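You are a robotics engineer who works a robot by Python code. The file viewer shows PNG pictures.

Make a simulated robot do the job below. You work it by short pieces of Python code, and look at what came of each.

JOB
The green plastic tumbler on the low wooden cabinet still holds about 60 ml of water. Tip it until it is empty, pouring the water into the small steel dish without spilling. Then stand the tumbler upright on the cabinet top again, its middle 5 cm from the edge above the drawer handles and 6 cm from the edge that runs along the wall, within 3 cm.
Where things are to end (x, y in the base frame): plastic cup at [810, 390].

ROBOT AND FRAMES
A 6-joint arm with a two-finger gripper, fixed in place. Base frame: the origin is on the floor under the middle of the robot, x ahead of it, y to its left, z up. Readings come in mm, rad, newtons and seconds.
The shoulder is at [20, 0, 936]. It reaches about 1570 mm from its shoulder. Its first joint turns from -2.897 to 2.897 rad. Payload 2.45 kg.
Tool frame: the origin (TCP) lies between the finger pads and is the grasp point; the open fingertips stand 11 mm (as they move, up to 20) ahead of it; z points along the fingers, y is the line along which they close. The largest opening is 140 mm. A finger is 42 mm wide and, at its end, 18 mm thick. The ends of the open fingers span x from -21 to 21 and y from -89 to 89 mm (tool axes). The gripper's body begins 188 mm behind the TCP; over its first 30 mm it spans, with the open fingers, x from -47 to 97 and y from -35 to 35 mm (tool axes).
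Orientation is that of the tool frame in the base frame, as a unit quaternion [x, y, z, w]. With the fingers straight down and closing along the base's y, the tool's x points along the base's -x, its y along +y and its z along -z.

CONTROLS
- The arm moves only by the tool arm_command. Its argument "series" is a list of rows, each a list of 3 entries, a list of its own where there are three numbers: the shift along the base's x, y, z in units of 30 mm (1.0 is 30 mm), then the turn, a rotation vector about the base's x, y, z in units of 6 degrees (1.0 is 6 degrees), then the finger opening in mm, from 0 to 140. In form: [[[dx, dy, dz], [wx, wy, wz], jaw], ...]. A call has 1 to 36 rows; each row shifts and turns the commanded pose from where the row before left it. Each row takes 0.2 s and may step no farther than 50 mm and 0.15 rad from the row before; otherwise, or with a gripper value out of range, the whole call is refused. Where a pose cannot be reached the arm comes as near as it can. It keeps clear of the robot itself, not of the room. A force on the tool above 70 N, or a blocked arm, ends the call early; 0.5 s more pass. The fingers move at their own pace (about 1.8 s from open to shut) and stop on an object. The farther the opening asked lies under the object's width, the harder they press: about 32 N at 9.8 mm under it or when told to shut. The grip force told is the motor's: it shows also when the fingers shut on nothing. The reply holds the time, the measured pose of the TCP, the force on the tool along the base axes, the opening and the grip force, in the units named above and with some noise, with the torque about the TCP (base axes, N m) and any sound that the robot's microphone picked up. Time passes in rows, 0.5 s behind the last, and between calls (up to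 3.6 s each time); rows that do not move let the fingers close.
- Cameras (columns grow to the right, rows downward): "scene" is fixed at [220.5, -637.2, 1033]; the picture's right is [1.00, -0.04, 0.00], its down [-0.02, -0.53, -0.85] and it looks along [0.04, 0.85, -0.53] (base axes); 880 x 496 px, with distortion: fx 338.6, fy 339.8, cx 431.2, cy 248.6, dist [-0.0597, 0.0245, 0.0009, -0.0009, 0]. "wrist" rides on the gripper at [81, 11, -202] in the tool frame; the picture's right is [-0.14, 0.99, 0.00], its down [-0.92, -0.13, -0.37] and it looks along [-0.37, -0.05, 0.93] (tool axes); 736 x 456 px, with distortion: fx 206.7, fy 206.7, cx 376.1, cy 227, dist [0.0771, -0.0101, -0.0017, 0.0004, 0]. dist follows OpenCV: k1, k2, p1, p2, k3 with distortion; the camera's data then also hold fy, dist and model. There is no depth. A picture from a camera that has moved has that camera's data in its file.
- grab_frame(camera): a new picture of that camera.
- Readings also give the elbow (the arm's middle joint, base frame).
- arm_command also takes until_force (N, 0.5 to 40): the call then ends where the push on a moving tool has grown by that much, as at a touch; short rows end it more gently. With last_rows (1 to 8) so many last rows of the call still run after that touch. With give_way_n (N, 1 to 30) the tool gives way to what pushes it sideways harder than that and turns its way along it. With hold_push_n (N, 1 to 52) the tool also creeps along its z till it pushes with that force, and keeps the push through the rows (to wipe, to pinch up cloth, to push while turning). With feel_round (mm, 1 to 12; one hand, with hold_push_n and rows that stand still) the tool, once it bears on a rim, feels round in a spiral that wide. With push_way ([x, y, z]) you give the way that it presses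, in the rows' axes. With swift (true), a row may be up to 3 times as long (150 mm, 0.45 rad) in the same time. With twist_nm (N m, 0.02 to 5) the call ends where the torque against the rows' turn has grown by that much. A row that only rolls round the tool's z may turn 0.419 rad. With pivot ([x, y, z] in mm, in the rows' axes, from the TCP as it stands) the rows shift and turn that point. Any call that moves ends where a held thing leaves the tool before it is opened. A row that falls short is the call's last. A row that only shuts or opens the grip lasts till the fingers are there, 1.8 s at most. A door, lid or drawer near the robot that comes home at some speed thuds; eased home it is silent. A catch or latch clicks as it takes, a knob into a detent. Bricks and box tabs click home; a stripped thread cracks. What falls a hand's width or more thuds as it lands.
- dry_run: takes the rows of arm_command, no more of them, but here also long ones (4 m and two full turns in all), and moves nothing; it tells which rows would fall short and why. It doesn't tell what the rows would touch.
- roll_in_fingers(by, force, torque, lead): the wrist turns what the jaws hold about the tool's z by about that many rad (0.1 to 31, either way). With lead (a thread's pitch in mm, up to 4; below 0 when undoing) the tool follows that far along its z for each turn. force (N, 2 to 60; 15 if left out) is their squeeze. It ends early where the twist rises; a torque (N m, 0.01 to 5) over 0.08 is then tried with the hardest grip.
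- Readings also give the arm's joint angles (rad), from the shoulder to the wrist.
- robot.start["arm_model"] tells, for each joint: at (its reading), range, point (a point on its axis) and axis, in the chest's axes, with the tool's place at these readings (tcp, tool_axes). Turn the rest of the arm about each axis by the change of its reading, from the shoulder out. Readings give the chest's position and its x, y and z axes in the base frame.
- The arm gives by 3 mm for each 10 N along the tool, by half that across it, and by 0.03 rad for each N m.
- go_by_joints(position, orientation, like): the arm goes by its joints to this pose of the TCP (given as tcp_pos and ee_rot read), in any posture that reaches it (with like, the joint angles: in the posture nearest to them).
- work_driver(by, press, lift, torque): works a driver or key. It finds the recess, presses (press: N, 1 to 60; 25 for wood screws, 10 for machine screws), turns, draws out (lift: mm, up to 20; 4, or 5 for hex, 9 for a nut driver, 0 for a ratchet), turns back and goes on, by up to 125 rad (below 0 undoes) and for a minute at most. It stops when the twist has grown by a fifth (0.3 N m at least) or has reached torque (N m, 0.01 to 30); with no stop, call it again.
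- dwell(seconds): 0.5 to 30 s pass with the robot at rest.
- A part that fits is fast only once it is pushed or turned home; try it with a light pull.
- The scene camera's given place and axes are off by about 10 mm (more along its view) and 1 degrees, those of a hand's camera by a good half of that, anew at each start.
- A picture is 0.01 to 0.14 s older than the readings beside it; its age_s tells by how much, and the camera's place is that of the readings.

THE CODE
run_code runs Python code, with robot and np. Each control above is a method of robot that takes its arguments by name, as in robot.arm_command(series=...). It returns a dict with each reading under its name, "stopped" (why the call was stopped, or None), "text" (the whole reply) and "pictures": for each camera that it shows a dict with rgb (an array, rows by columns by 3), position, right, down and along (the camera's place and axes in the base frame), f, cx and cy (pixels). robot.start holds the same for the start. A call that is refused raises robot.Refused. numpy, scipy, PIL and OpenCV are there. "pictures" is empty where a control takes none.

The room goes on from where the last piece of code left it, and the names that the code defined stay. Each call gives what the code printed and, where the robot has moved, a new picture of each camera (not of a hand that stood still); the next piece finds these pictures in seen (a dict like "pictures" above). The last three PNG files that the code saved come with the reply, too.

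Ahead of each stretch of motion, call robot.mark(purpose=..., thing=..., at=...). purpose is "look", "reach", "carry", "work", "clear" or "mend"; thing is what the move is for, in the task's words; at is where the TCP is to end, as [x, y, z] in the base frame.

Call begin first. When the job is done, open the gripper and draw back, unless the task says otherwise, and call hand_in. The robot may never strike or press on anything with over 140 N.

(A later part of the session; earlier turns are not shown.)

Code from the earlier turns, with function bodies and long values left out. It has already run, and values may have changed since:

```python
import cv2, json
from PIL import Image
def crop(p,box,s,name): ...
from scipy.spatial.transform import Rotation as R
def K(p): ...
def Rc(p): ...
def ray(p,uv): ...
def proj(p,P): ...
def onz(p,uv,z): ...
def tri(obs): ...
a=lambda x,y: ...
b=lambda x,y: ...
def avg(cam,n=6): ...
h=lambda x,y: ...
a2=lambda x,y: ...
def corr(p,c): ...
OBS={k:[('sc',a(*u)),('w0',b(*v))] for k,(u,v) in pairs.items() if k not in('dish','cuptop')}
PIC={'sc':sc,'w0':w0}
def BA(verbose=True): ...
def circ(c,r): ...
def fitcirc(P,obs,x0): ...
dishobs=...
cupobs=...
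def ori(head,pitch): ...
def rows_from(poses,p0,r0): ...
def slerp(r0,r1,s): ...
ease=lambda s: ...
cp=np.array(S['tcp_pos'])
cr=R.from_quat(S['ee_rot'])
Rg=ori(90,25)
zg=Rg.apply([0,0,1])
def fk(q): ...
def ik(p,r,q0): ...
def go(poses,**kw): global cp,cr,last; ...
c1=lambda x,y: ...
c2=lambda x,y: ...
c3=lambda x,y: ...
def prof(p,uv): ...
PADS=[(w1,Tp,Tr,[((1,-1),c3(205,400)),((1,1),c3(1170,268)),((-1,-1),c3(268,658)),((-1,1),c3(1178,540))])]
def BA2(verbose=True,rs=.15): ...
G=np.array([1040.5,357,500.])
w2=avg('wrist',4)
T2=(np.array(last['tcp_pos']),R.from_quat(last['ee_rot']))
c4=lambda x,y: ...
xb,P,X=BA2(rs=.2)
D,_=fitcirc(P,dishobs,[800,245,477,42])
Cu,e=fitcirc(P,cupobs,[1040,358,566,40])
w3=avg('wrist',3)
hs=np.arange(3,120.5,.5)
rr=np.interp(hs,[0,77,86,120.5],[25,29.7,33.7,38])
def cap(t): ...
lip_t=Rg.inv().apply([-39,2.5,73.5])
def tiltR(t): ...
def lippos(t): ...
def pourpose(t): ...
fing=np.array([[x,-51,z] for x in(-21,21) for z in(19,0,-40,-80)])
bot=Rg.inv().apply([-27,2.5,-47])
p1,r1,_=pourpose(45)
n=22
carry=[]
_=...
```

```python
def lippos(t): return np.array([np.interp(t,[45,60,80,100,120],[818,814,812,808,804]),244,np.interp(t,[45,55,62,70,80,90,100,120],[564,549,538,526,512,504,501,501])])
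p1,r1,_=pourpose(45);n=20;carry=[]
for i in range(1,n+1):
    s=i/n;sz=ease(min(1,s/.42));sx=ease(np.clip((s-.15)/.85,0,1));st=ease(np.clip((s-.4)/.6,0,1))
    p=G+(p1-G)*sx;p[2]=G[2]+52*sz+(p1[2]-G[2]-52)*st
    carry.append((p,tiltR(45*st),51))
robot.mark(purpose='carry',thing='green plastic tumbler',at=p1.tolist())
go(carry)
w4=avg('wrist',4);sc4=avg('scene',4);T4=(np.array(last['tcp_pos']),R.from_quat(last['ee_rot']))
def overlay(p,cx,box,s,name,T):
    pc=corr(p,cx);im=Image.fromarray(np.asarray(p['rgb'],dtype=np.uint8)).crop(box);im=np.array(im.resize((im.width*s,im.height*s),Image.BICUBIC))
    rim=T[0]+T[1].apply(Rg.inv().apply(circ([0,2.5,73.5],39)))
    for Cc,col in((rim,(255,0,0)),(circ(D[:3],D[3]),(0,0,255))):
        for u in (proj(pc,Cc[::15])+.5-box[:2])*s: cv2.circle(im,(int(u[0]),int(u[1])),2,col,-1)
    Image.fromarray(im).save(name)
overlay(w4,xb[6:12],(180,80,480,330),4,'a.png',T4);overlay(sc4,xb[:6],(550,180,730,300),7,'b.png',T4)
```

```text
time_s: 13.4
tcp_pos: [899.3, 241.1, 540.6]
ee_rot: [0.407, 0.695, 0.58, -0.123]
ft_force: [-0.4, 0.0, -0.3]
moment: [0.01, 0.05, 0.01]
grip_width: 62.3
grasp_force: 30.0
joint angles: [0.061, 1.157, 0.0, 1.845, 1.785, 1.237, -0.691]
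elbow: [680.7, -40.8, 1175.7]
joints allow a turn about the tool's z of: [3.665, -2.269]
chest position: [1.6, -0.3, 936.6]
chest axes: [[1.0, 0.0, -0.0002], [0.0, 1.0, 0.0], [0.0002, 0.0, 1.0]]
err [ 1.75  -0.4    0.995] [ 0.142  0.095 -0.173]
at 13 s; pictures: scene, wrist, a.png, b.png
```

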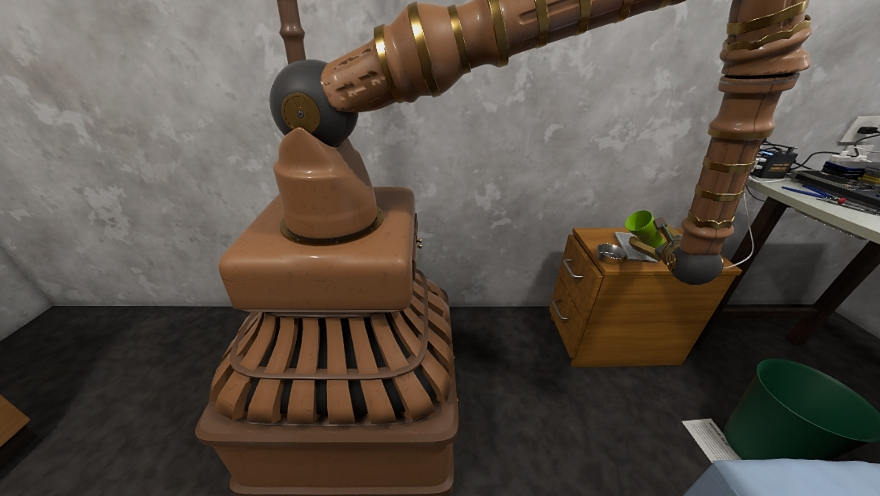

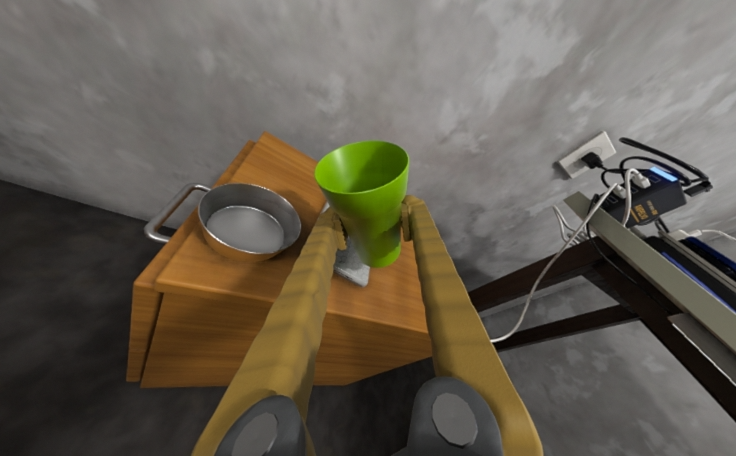

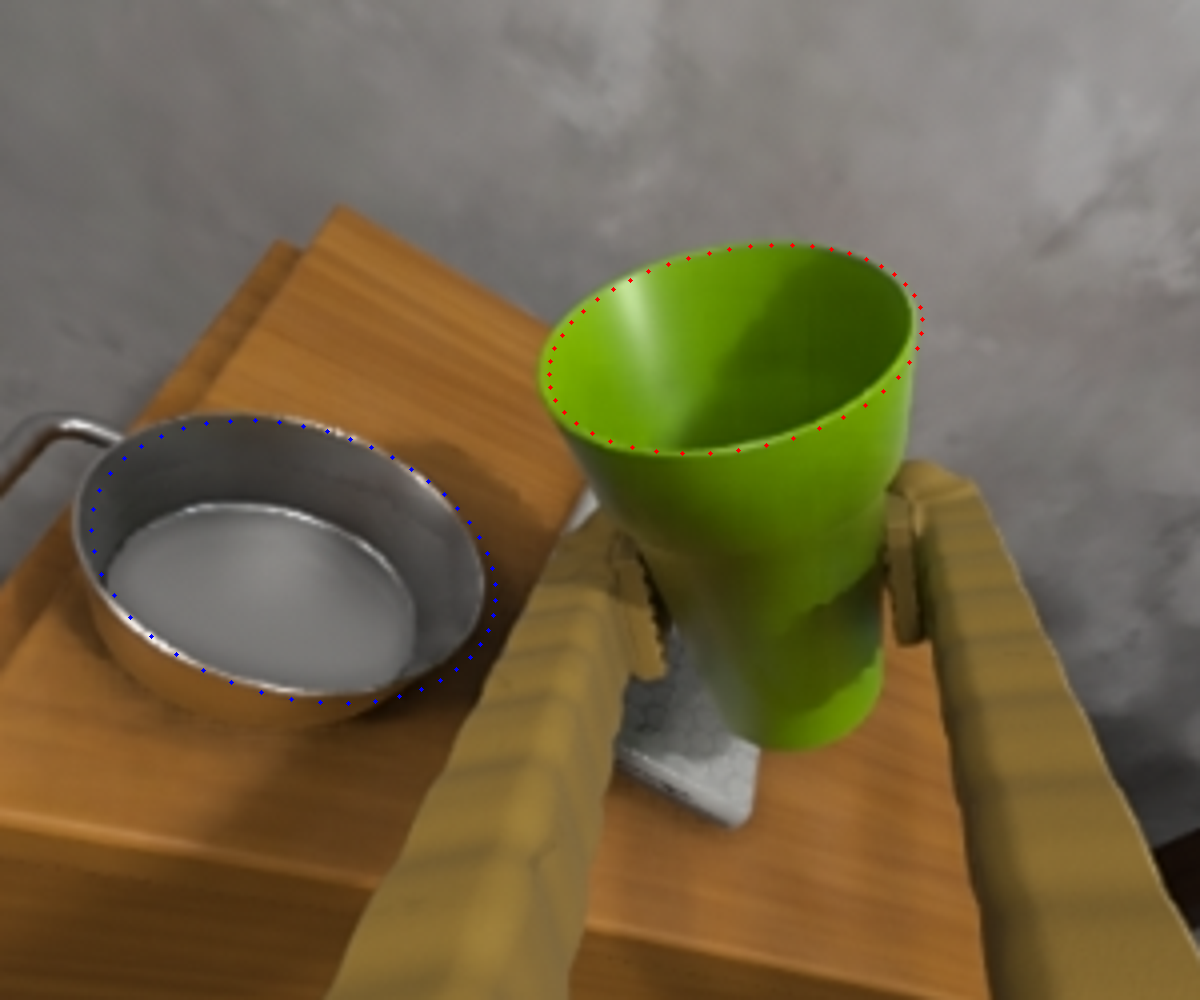

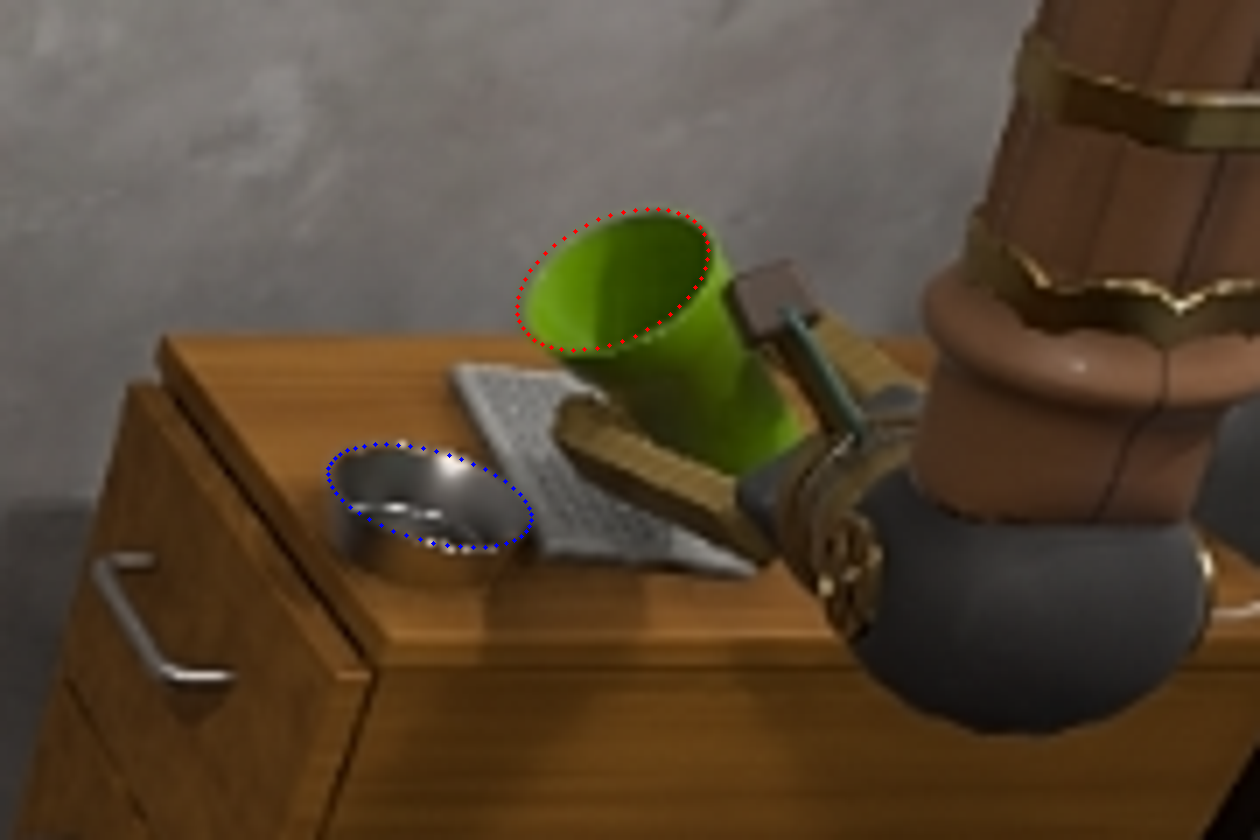

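```python
ts=[48,53,58.5,63,65.8,67.2]+list(np.arange(68,80.1,.8))+[81,82.2,83.6,85.3,87.3,89.8,92.8,96.3,100,104,107.5,110,111.5,112]
print(len(ts))
pp=[pourpose(t) for t in ts];pp=[(p+[-min(2,i*.5),0,0],r,j) for i,(p,r,j) in enumerate(pp)]
robot.mark(purpose='work',thing='pour the water from the green plastic tumbler into the small steel dish',at=pp[-1][0].tolist())
go(pp)
w5=avg('wrist',3);sc5=avg('scene',3)
crop(w5,(180,30,480,300),4,'a.png');crop(sc5,(550,180,730,300),7,'b.png')
```

```text
36
time_s: 21.0
tcp_pos: [858.8, 242.6, 564.5]
ee_rot: [0.02, 0.647, 0.708, 0.28]
ft_force: [-0.3, 0.3, 0.5]
moment: [0.02, -0.01, -0.03]
grip_width: 62.3
grasp_force: 28.7
joint angles: [0.068, 1.318, 0.0, 1.866, 1.906, 1.747, -1.958]
elbow: [706.8, -44.9, 1067.5]
joints allow a turn about the tool's z of: [4.887, -1.047]
chest position: [1.6, -0.3, 936.6]
chest axes: [[1.0, 0.0, -0.0001], [0.0, 1.0, 0.0], [0.0001, 0.0, 1.0]]
err [ 1.662  1.1   -0.194] [0.255 0.217 0.082]
at 21 s; pictures: scene, wrist, a.png, b.png
```

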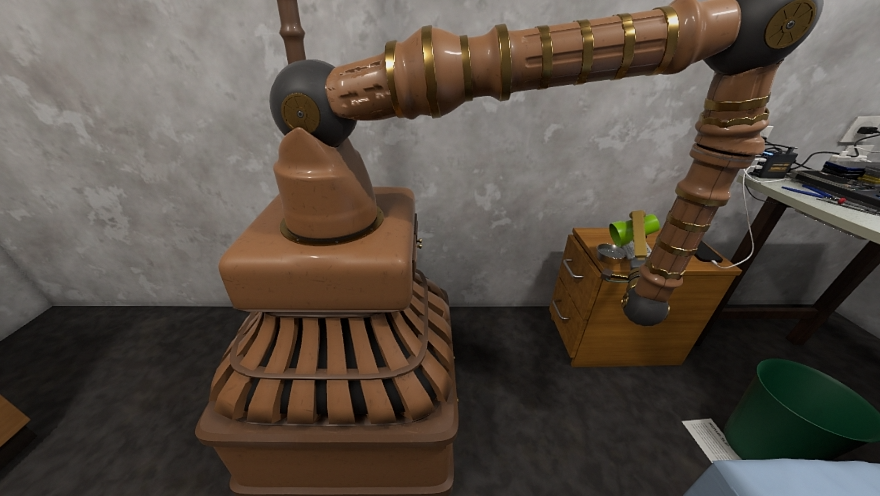

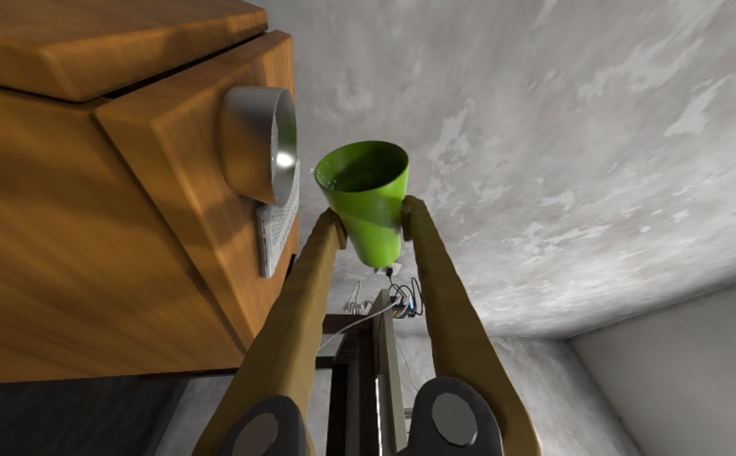

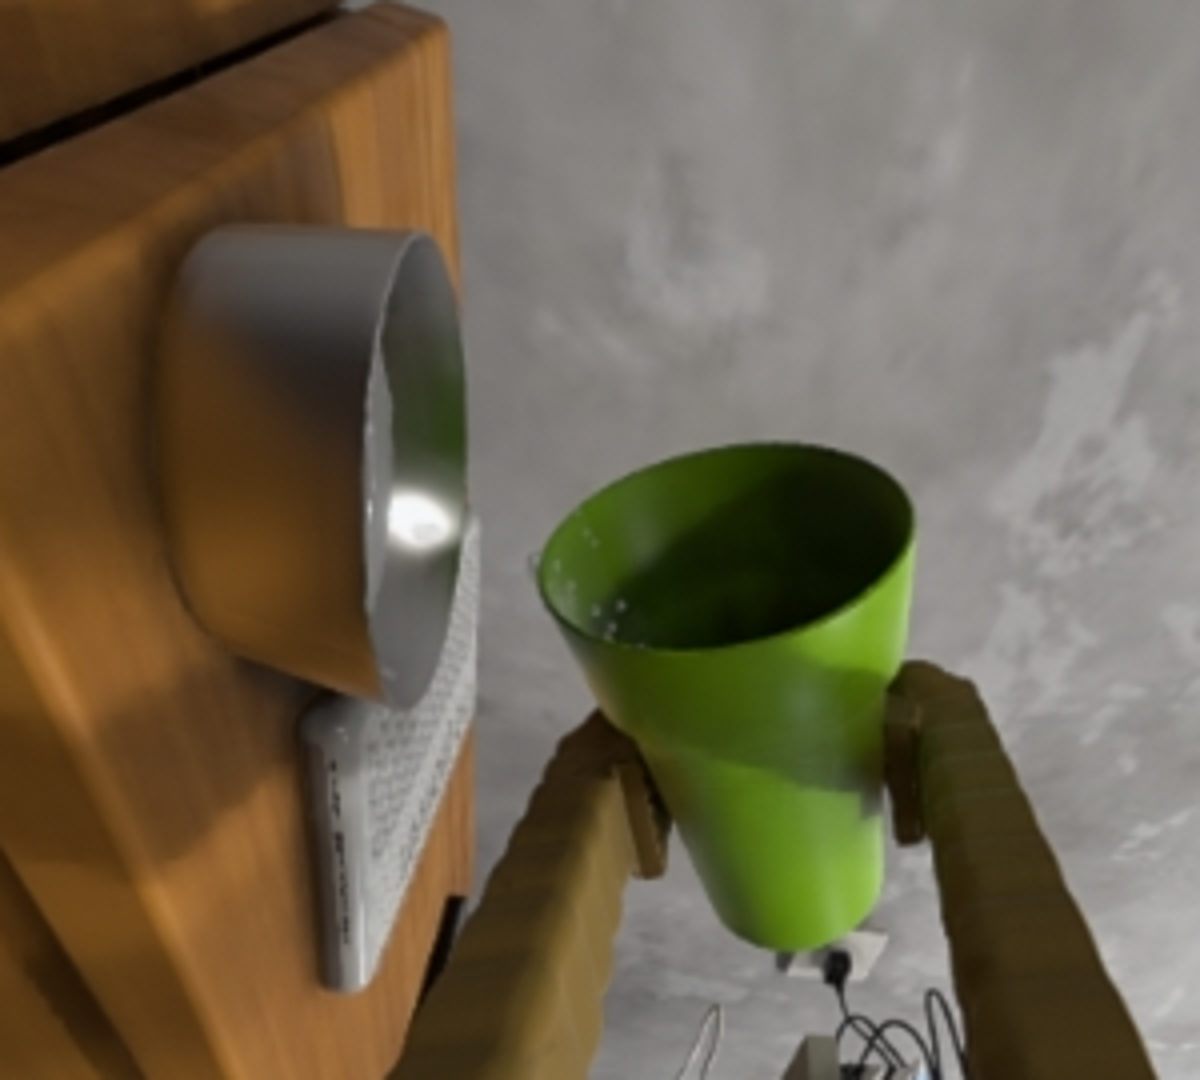

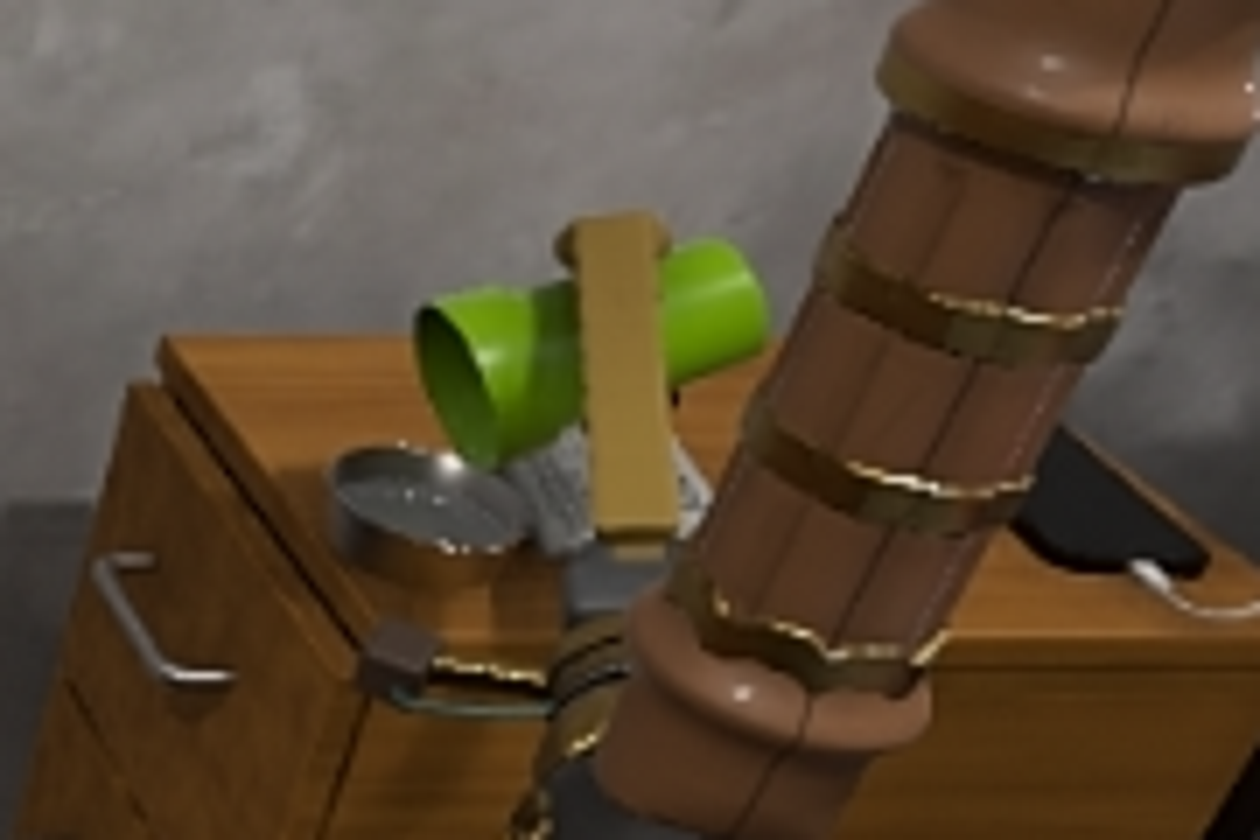

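```python
print(robot.dwell(seconds=1.5)['text'])
w6=avg('wrist',2);crop(w6,(230,100,430,240),5,'c.png')
PL=np.array([809,387.5,500.]);p0=cp.copy();n=26;path=[]
for i in range(1,n+1):
    s=i/n;st=ease(min(1,s/.78));sx=ease(np.clip((s-.22)/.63,0,1));sd=ease(np.clip((s-.62)/.38,0,1))
    p=p0+(PL-p0)*sx;p[2]=p0[2]+(PL[2]+7-p0[2])*sd
    path.append((p,tiltR(112*(1-st)),51))
for p,r,_ in path[::2]: print(p.round(),(p+r.apply(bot)).round(),(p+r.apply(lip_t)).round(),(p+r.apply(fing))[:,2].min().round())
print(max(np.linalg.norm(r[1]) for r in rows_from(path,cp,cr))*6)
robot.mark(purpose='carry',thing='green plastic tumbler',at=PL.tolist())
go(path)
w7=avg('wrist',4);sc7=avg('scene',4);T7=(np.array(last['tcp_pos']),R.from_quat(last['ee_rot']))
overlay(w7,xb[6:12],(180,100,580,456),3,'a.png',T7);overlay(sc7,xb[:6],(550,180,730,300),7,'b.png',T7)
```

```text
time_s: 23.1
tcp_pos: [858.8, 242.6, 564.6]
ee_rot: [0.02, 0.647, 0.708, 0.28]
ft_force: [-0.4, 0.4, 0.3]
mean force: [0.19, -0.08, -0.47]
moment: [-0.01, 0.0, -0.01]
grip_width: 62.3
grasp_force: 29.1
joint angles: [0.068, 1.318, 0.0, 1.866, 1.904, 1.747, -1.957]
elbow: [706.8, -44.9, 1067.5]
chest position: [1.6, -0.3, 936.6]
chest axes: [[1.0, 0.0, -0.0002], [0.0, 1.0, 0.0], [0.0002, 0.0, 1.0]]
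[857. 242. 565.] [911. 244. 557.] [803. 244. 502.] 498.0
[857. 242. 565.] [910. 244. 551.] [797. 244. 508.] 502.0
[857. 242. 565.] [906. 244. 542.] [787. 244. 520.] 509.0
[856. 244. 565.] [899. 247. 531.] [778. 247. 537.] 510.0
[852. 257. 565.] [884. 259. 521.] [769. 259. 560.] 507.0
[845. 277. 565.] [863. 280. 513.] [764. 280. 584.] 508.0
[837. 302. 565.] [840. 305. 511.] [764. 305. 605.] 514.0
[828. 329. 565.] [818. 331. 511.] [768. 331. 622.] 523.0
[820. 354. 563.] [800. 356. 513.] [771. 356. 631.] 530.0
[814. 374. 553.] [788. 376. 505.] [773. 376. 625.] 525.0
[810. 386. 536.] [783. 388. 489.] [771. 388. 610.] 509.0
[809. 388. 520.] [782. 390. 473.] [770. 390. 593.] 493.0
[809. 388. 509.] [782. 390. 462.] [770. 390. 582.] 482.0
8.266867943726913
time_s: 28.7
tcp_pos: [811.6, 386.0, 507.4]
ee_rot: [0.596, 0.597, 0.38, -0.378]
ft_force: [0.2, -0.5, -1.1]
moment: [0.06, -0.01, 0.03]
grip_width: 61.5
grasp_force: 29.3
joint angles: [-0.122, 1.15, 0.0, 1.826, 1.614, 1.119, 0.18]
elbow: [674.1, 80.9, 1178.8]
joints allow a turn about the tool's z of: [2.793, -3.142]
chest position: [1.6, -0.3, 936.6]
chest axes: [[1.0, 0.0, -0.0002], [0.0, 1.0, 0.0], [0.0002, 0.0, 1.0]]
err [ 2.6 -1.5  0.4] [-0.138 -0.18  -0.019]
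at 29 s; pictures: scene, wrist, c.png, a.png, b.png
```

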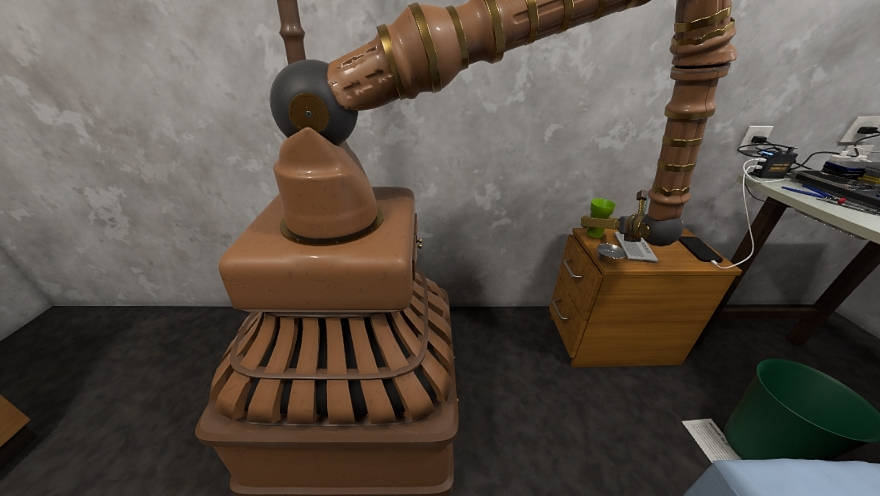

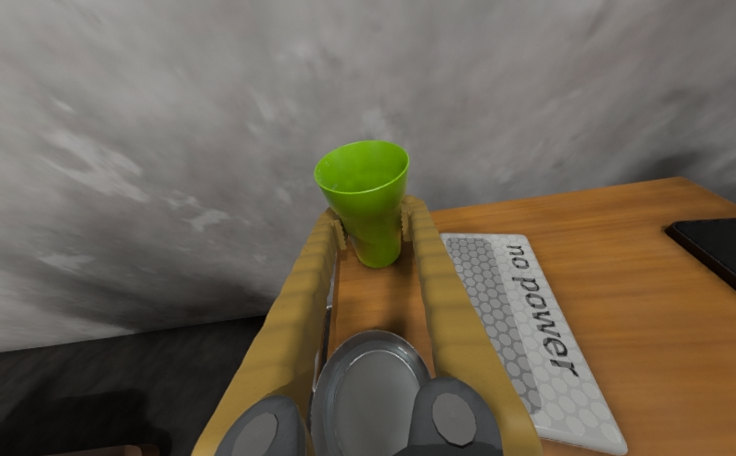

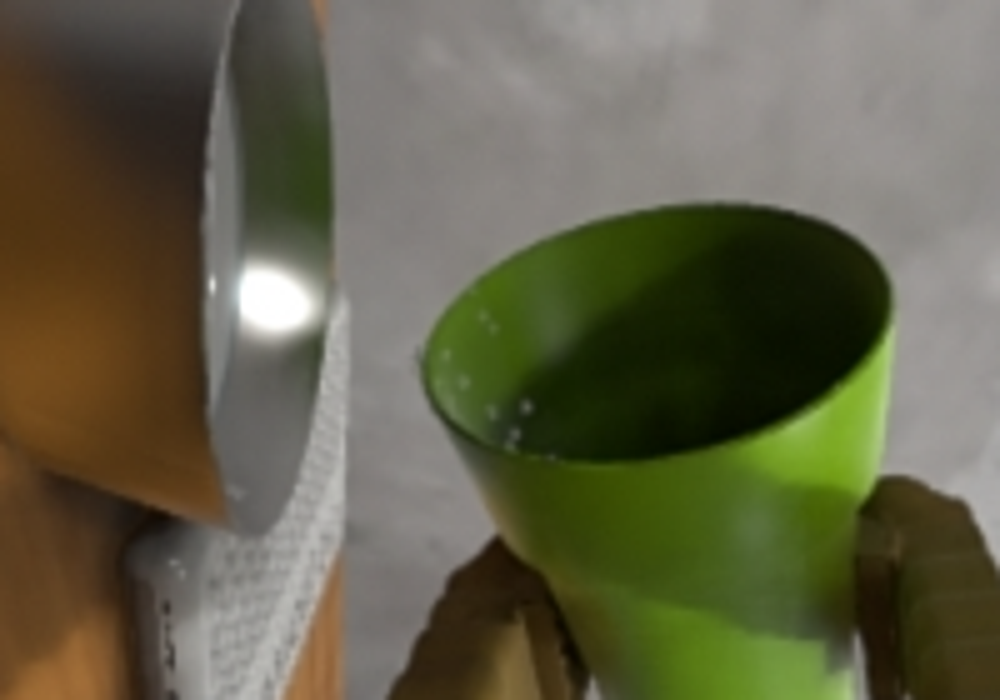

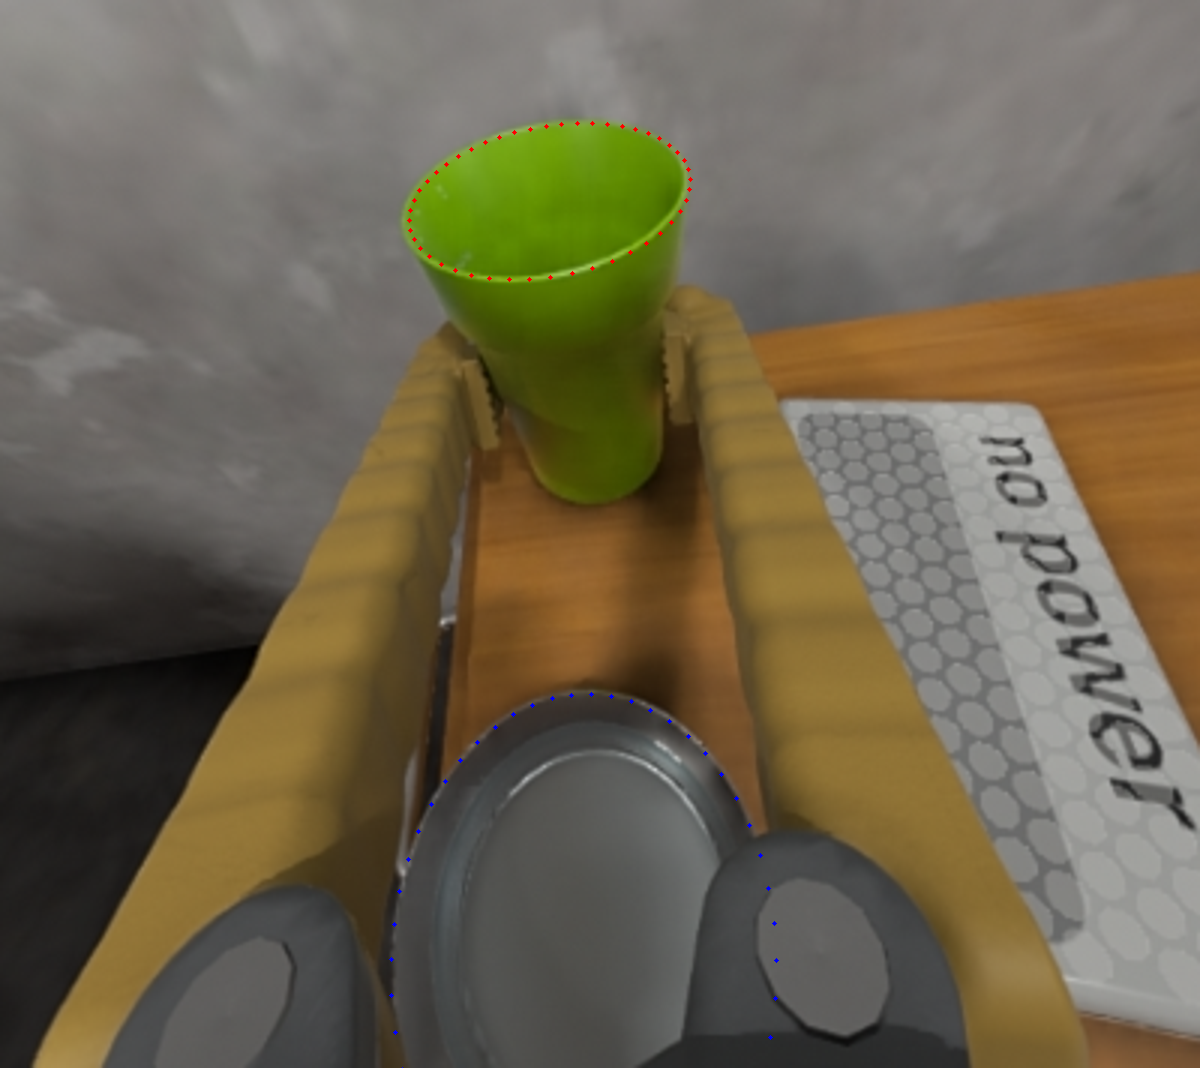

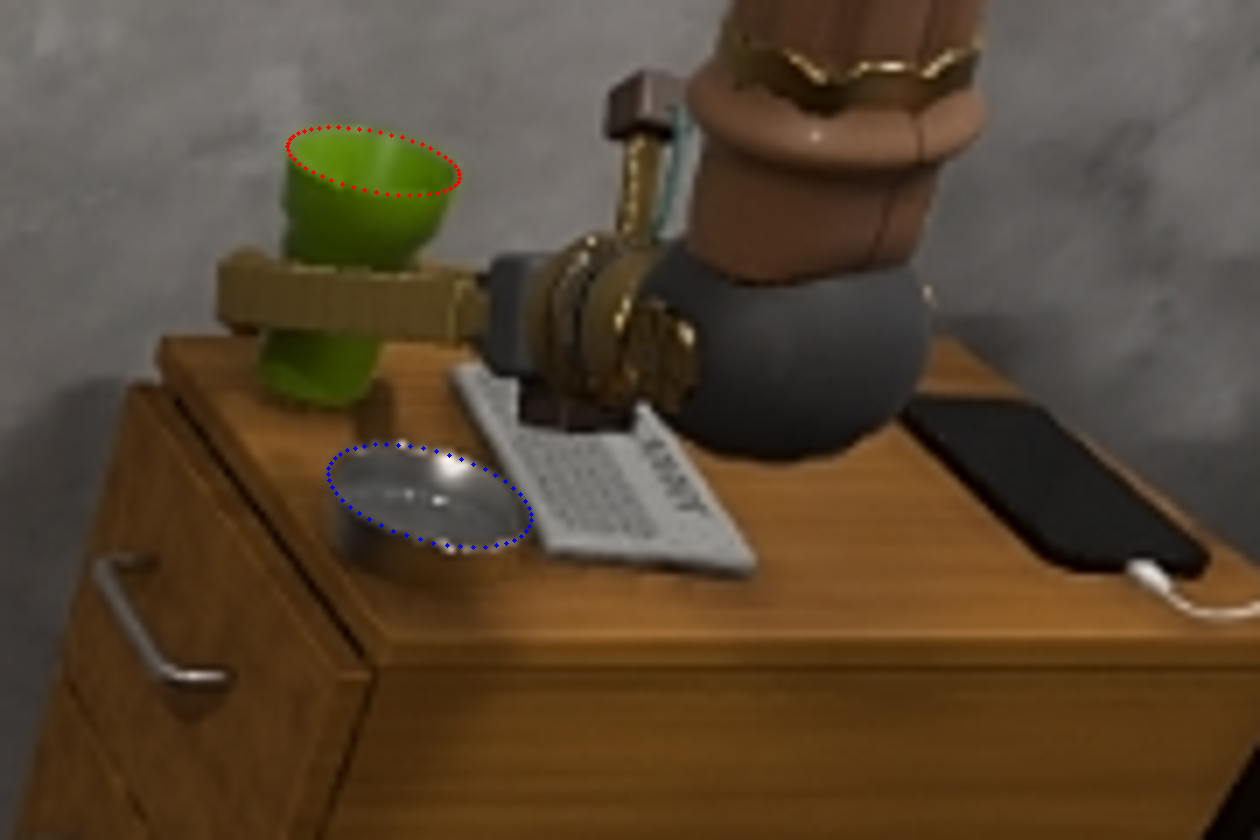

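```python
go([(PL+[0,0,dz],Rg,51) for dz in(5,3,1.5,.5,-.3,-1.)],until_force=3)
```

```text
time_s: 30.4
tcp_pos: [810.9, 386.4, 498.7]
ee_rot: [0.596, 0.598, 0.379, -0.379]
ft_force: [0.6, 0.1, 0.2]
moment: [-0.03, 0.03, 0.02]
grip_width: 61.5
grasp_force: 29.1
joint angles: [-0.122, 1.162, 0.0, 1.819, 1.616, 1.119, 0.175]
elbow: [677.1, 81.7, 1171.6]
joints allow a turn about the tool's z of: [2.793, -3.142]
chest position: [1.6, -0.3, 936.6]
chest axes: [[1.0, 0.0, -0.0002], [0.0, 1.0, 0.0], [0.0002, 0.0, 1.0]]
err [ 1.9 -1.1 -0.3] [-0.182 -0.087  0.137]
at 30 s; pictures: scene, wrist
```

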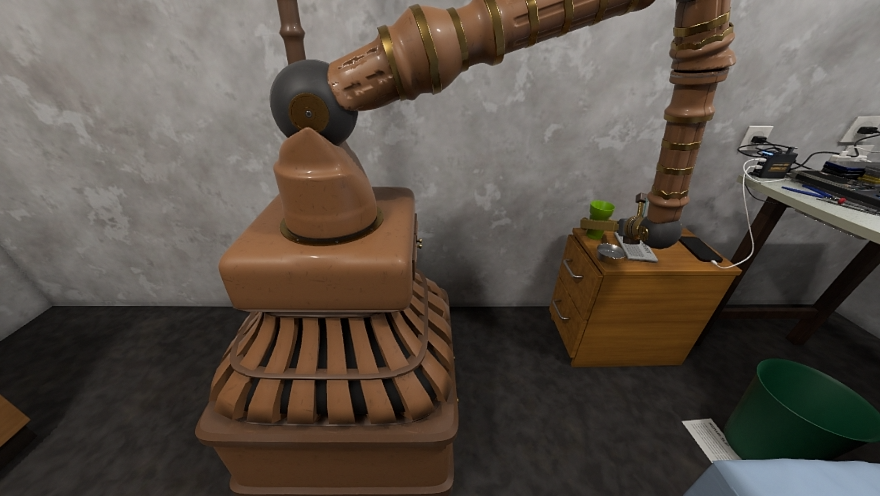

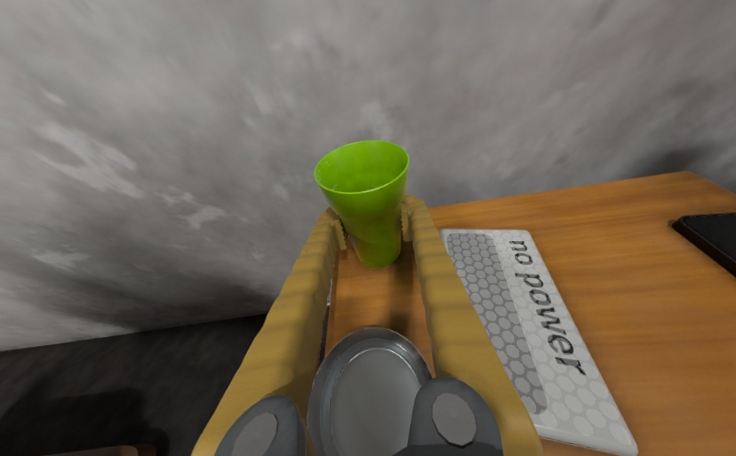

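```python
go([(PL+[0,0,dz],Rg,51) for dz in(-1.6,-2.2,-2.8,-3.4,-4)],until_force=2.5);print(last['stopped'])
```

```text
time_s: 31.5
tcp_pos: [811.0, 386.3, 498.7]
ee_rot: [0.597, 0.597, 0.379, -0.379]
ft_force: [0.0, 0.9, 1.6]
moment: [-0.01, 0.06, 0.0]
grip_width: 61.5
grasp_force: 28.8
joint angles: [-0.122, 1.162, 0.0, 1.819, 1.616, 1.119, 0.178]
elbow: [674.0, 83.2, 1174.4]
joints allow a turn about the tool's z of: [2.793, -3.142]
chest position: [1.6, -0.3, 936.6]
chest axes: [[1.0, 0.0, -0.0001], [0.0, 1.0, 0.0], [0.0001, 0.0, 1.0]]
stopped in row 3: the force on the tool changed by as much as was asked; the commanded pose now lies on the row's line, as far along as the tool got
err [ 2.  -1.2  2.7] [-0.182  0.     0.   ]
stopped in row 3: the force on the tool changed by as much as was asked; the commanded pose now lies on the row's line, as far along as the tool got
at 32 s; pictures: scene, wrist
```

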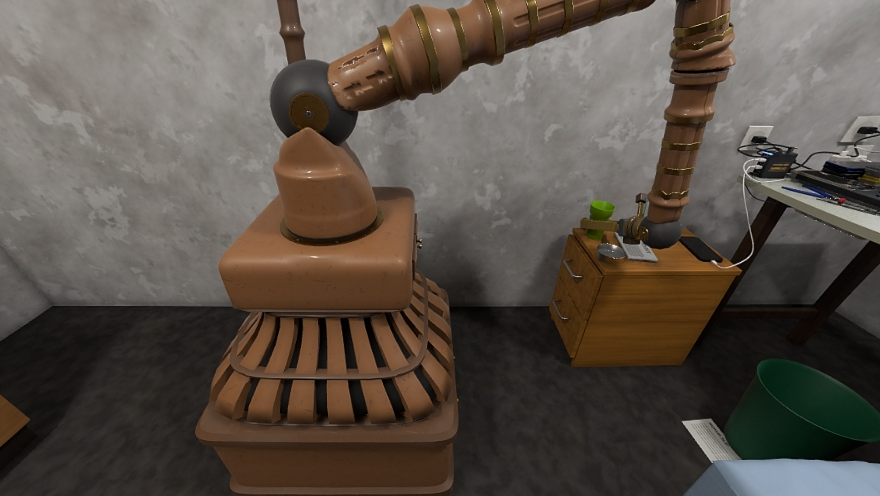

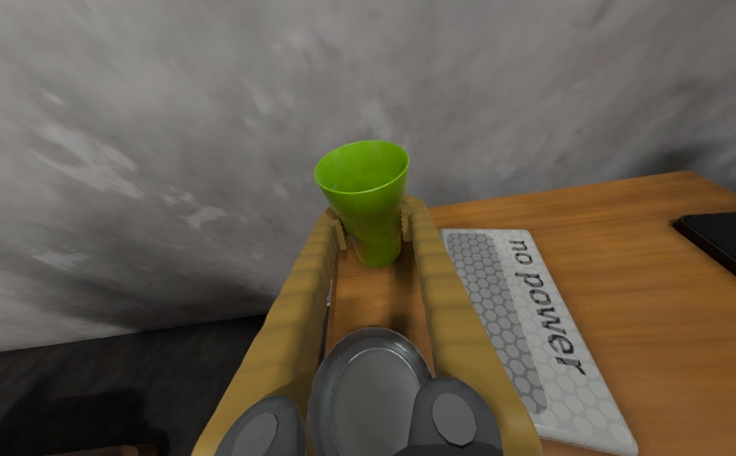

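```python
p0=cp.copy();r0=cr;c_=p0-zg*130;e=p0+[0,-160,150]
robot.mark(purpose='clear',thing='green plastic tumbler',at=e.tolist())
n=12;path=[(p0,r0,105)]
for i in range(1,n+1):
    s=ease(i/n);path.append(((1-s)**2*p0+2*s*(1-s)*c_+s*s*e,r0,105 if i<3 else 140))
go(path)
w8=avg('wrist',4);sc8=avg('scene',4)
crop(w8,(250,170,550,420),4,'a.png');crop(sc8,(530,170,790,380),5,'b.png')
```

```text
time_s: 35.3
tcp_pos: [809.8, 227.1, 649.4]
ee_rot: [0.597, 0.597, 0.378, -0.379]
ft_force: [-0.2, 0.3, 0.2]
moment: [0.0, -0.01, 0.0]
grip_width: 140.2
grasp_force: 0.1
joint angles: [0.079, 0.953, 0.0, 1.916, 1.37, 1.169, 0.297]
elbow: [617.0, -45.3, 1303.4]
joints allow a turn about the tool's z of: [2.618, -3.316]
chest position: [1.6, -0.3, 936.6]
chest axes: [[1.0, 0.0, -0.0001], [0.0, 1.0, 0.0], [0.0001, 0.0, 1.0]]
err [-1.2  0.8  0.7] [-0.068  0.068  0.043]
at 35 s; pictures: scene, wrist, a.png, b.png
```

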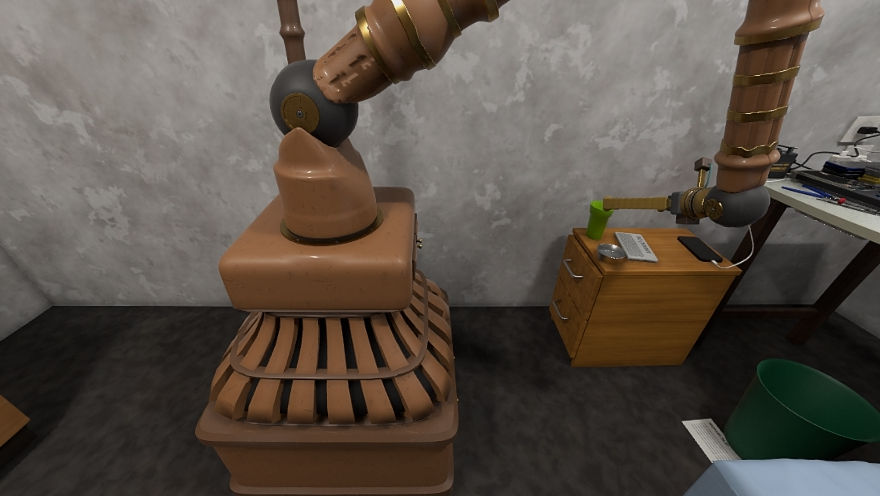

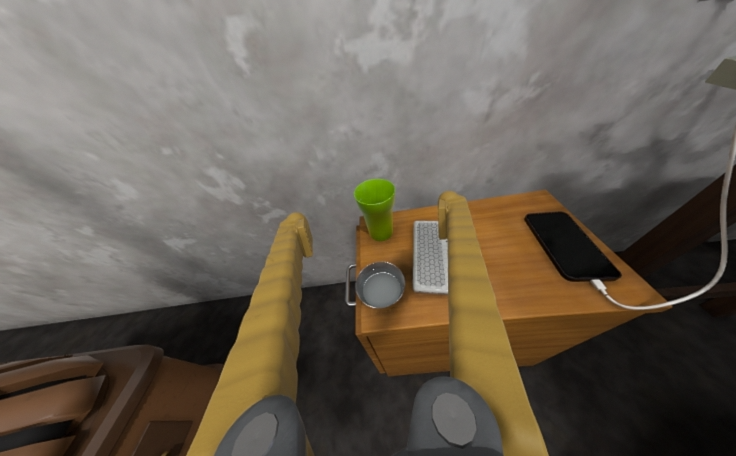

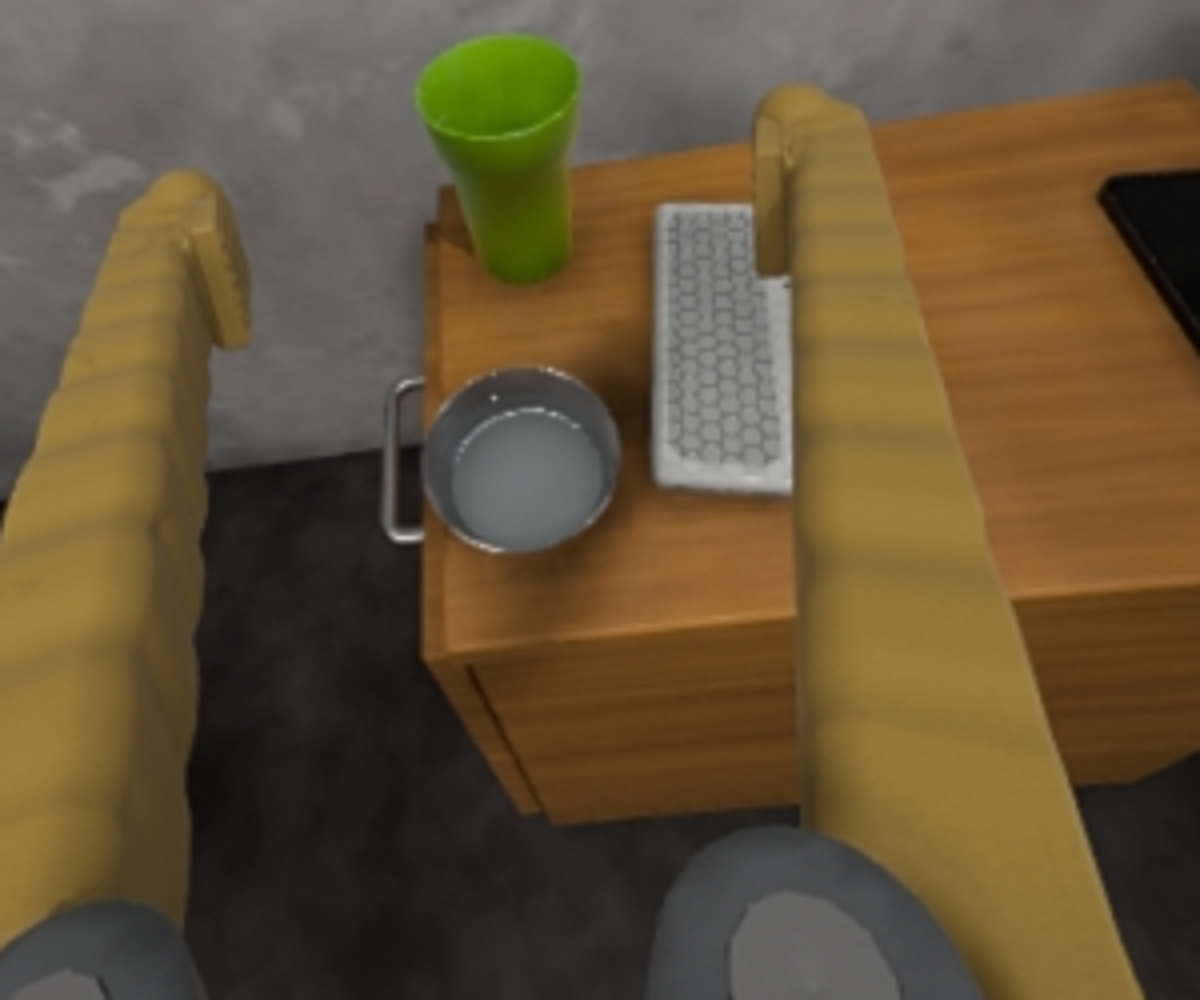

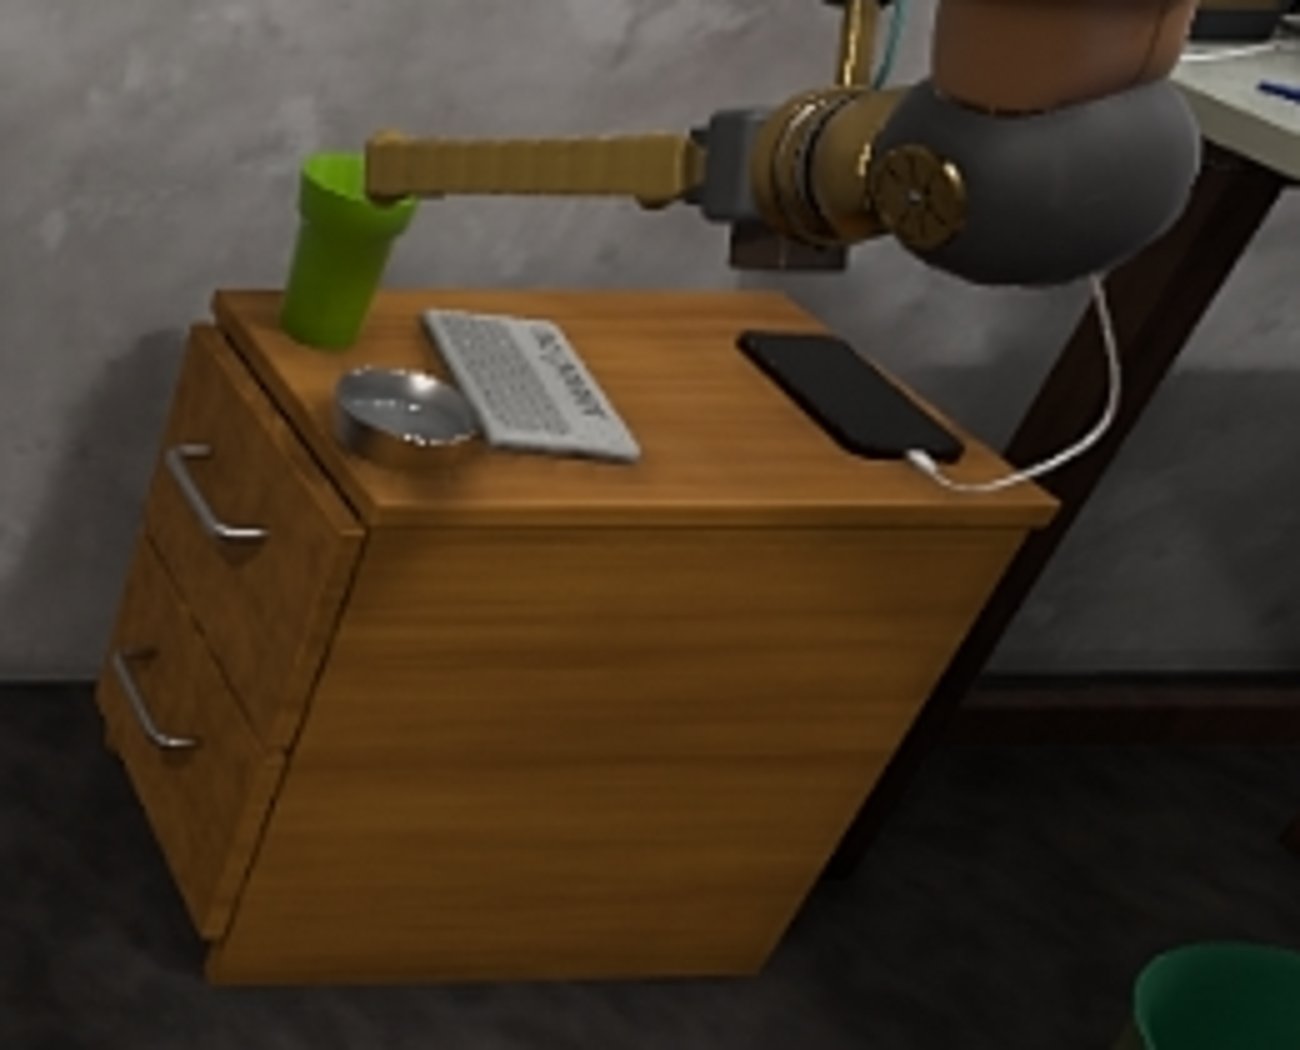

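```python
c5=lambda x,y:(250+x/4-.5,170+y/4-.5)
Q={'w':corr(w8,xb[6:12]),'sc':P['sc']}
f,e=fitcirc(Q,[('w',[c5(*p) for p in[(418,95),(440,58),(505,36),(555,44),(579,78),(555,117),(490,138),(440,128)]]),('sc',[a(*p) for p in[(302,168),(330,153),(330,190),(415,198)]])],[810,390,573,39])
cn=onz(Q['w'],c5(439,186),xb[12]);print(f,e,cn,f[0]-cn[0],cn[1]-f[1])
```

```text
[810.4 389.7 572.4  38.6] 0.36 [759.797 452.046 452.675] 50.60349806820773 62.345841750477575
at 35 s; pictures: none, as the robot has not moved
```

Request:
hand_in()

```text
Handed in.
```

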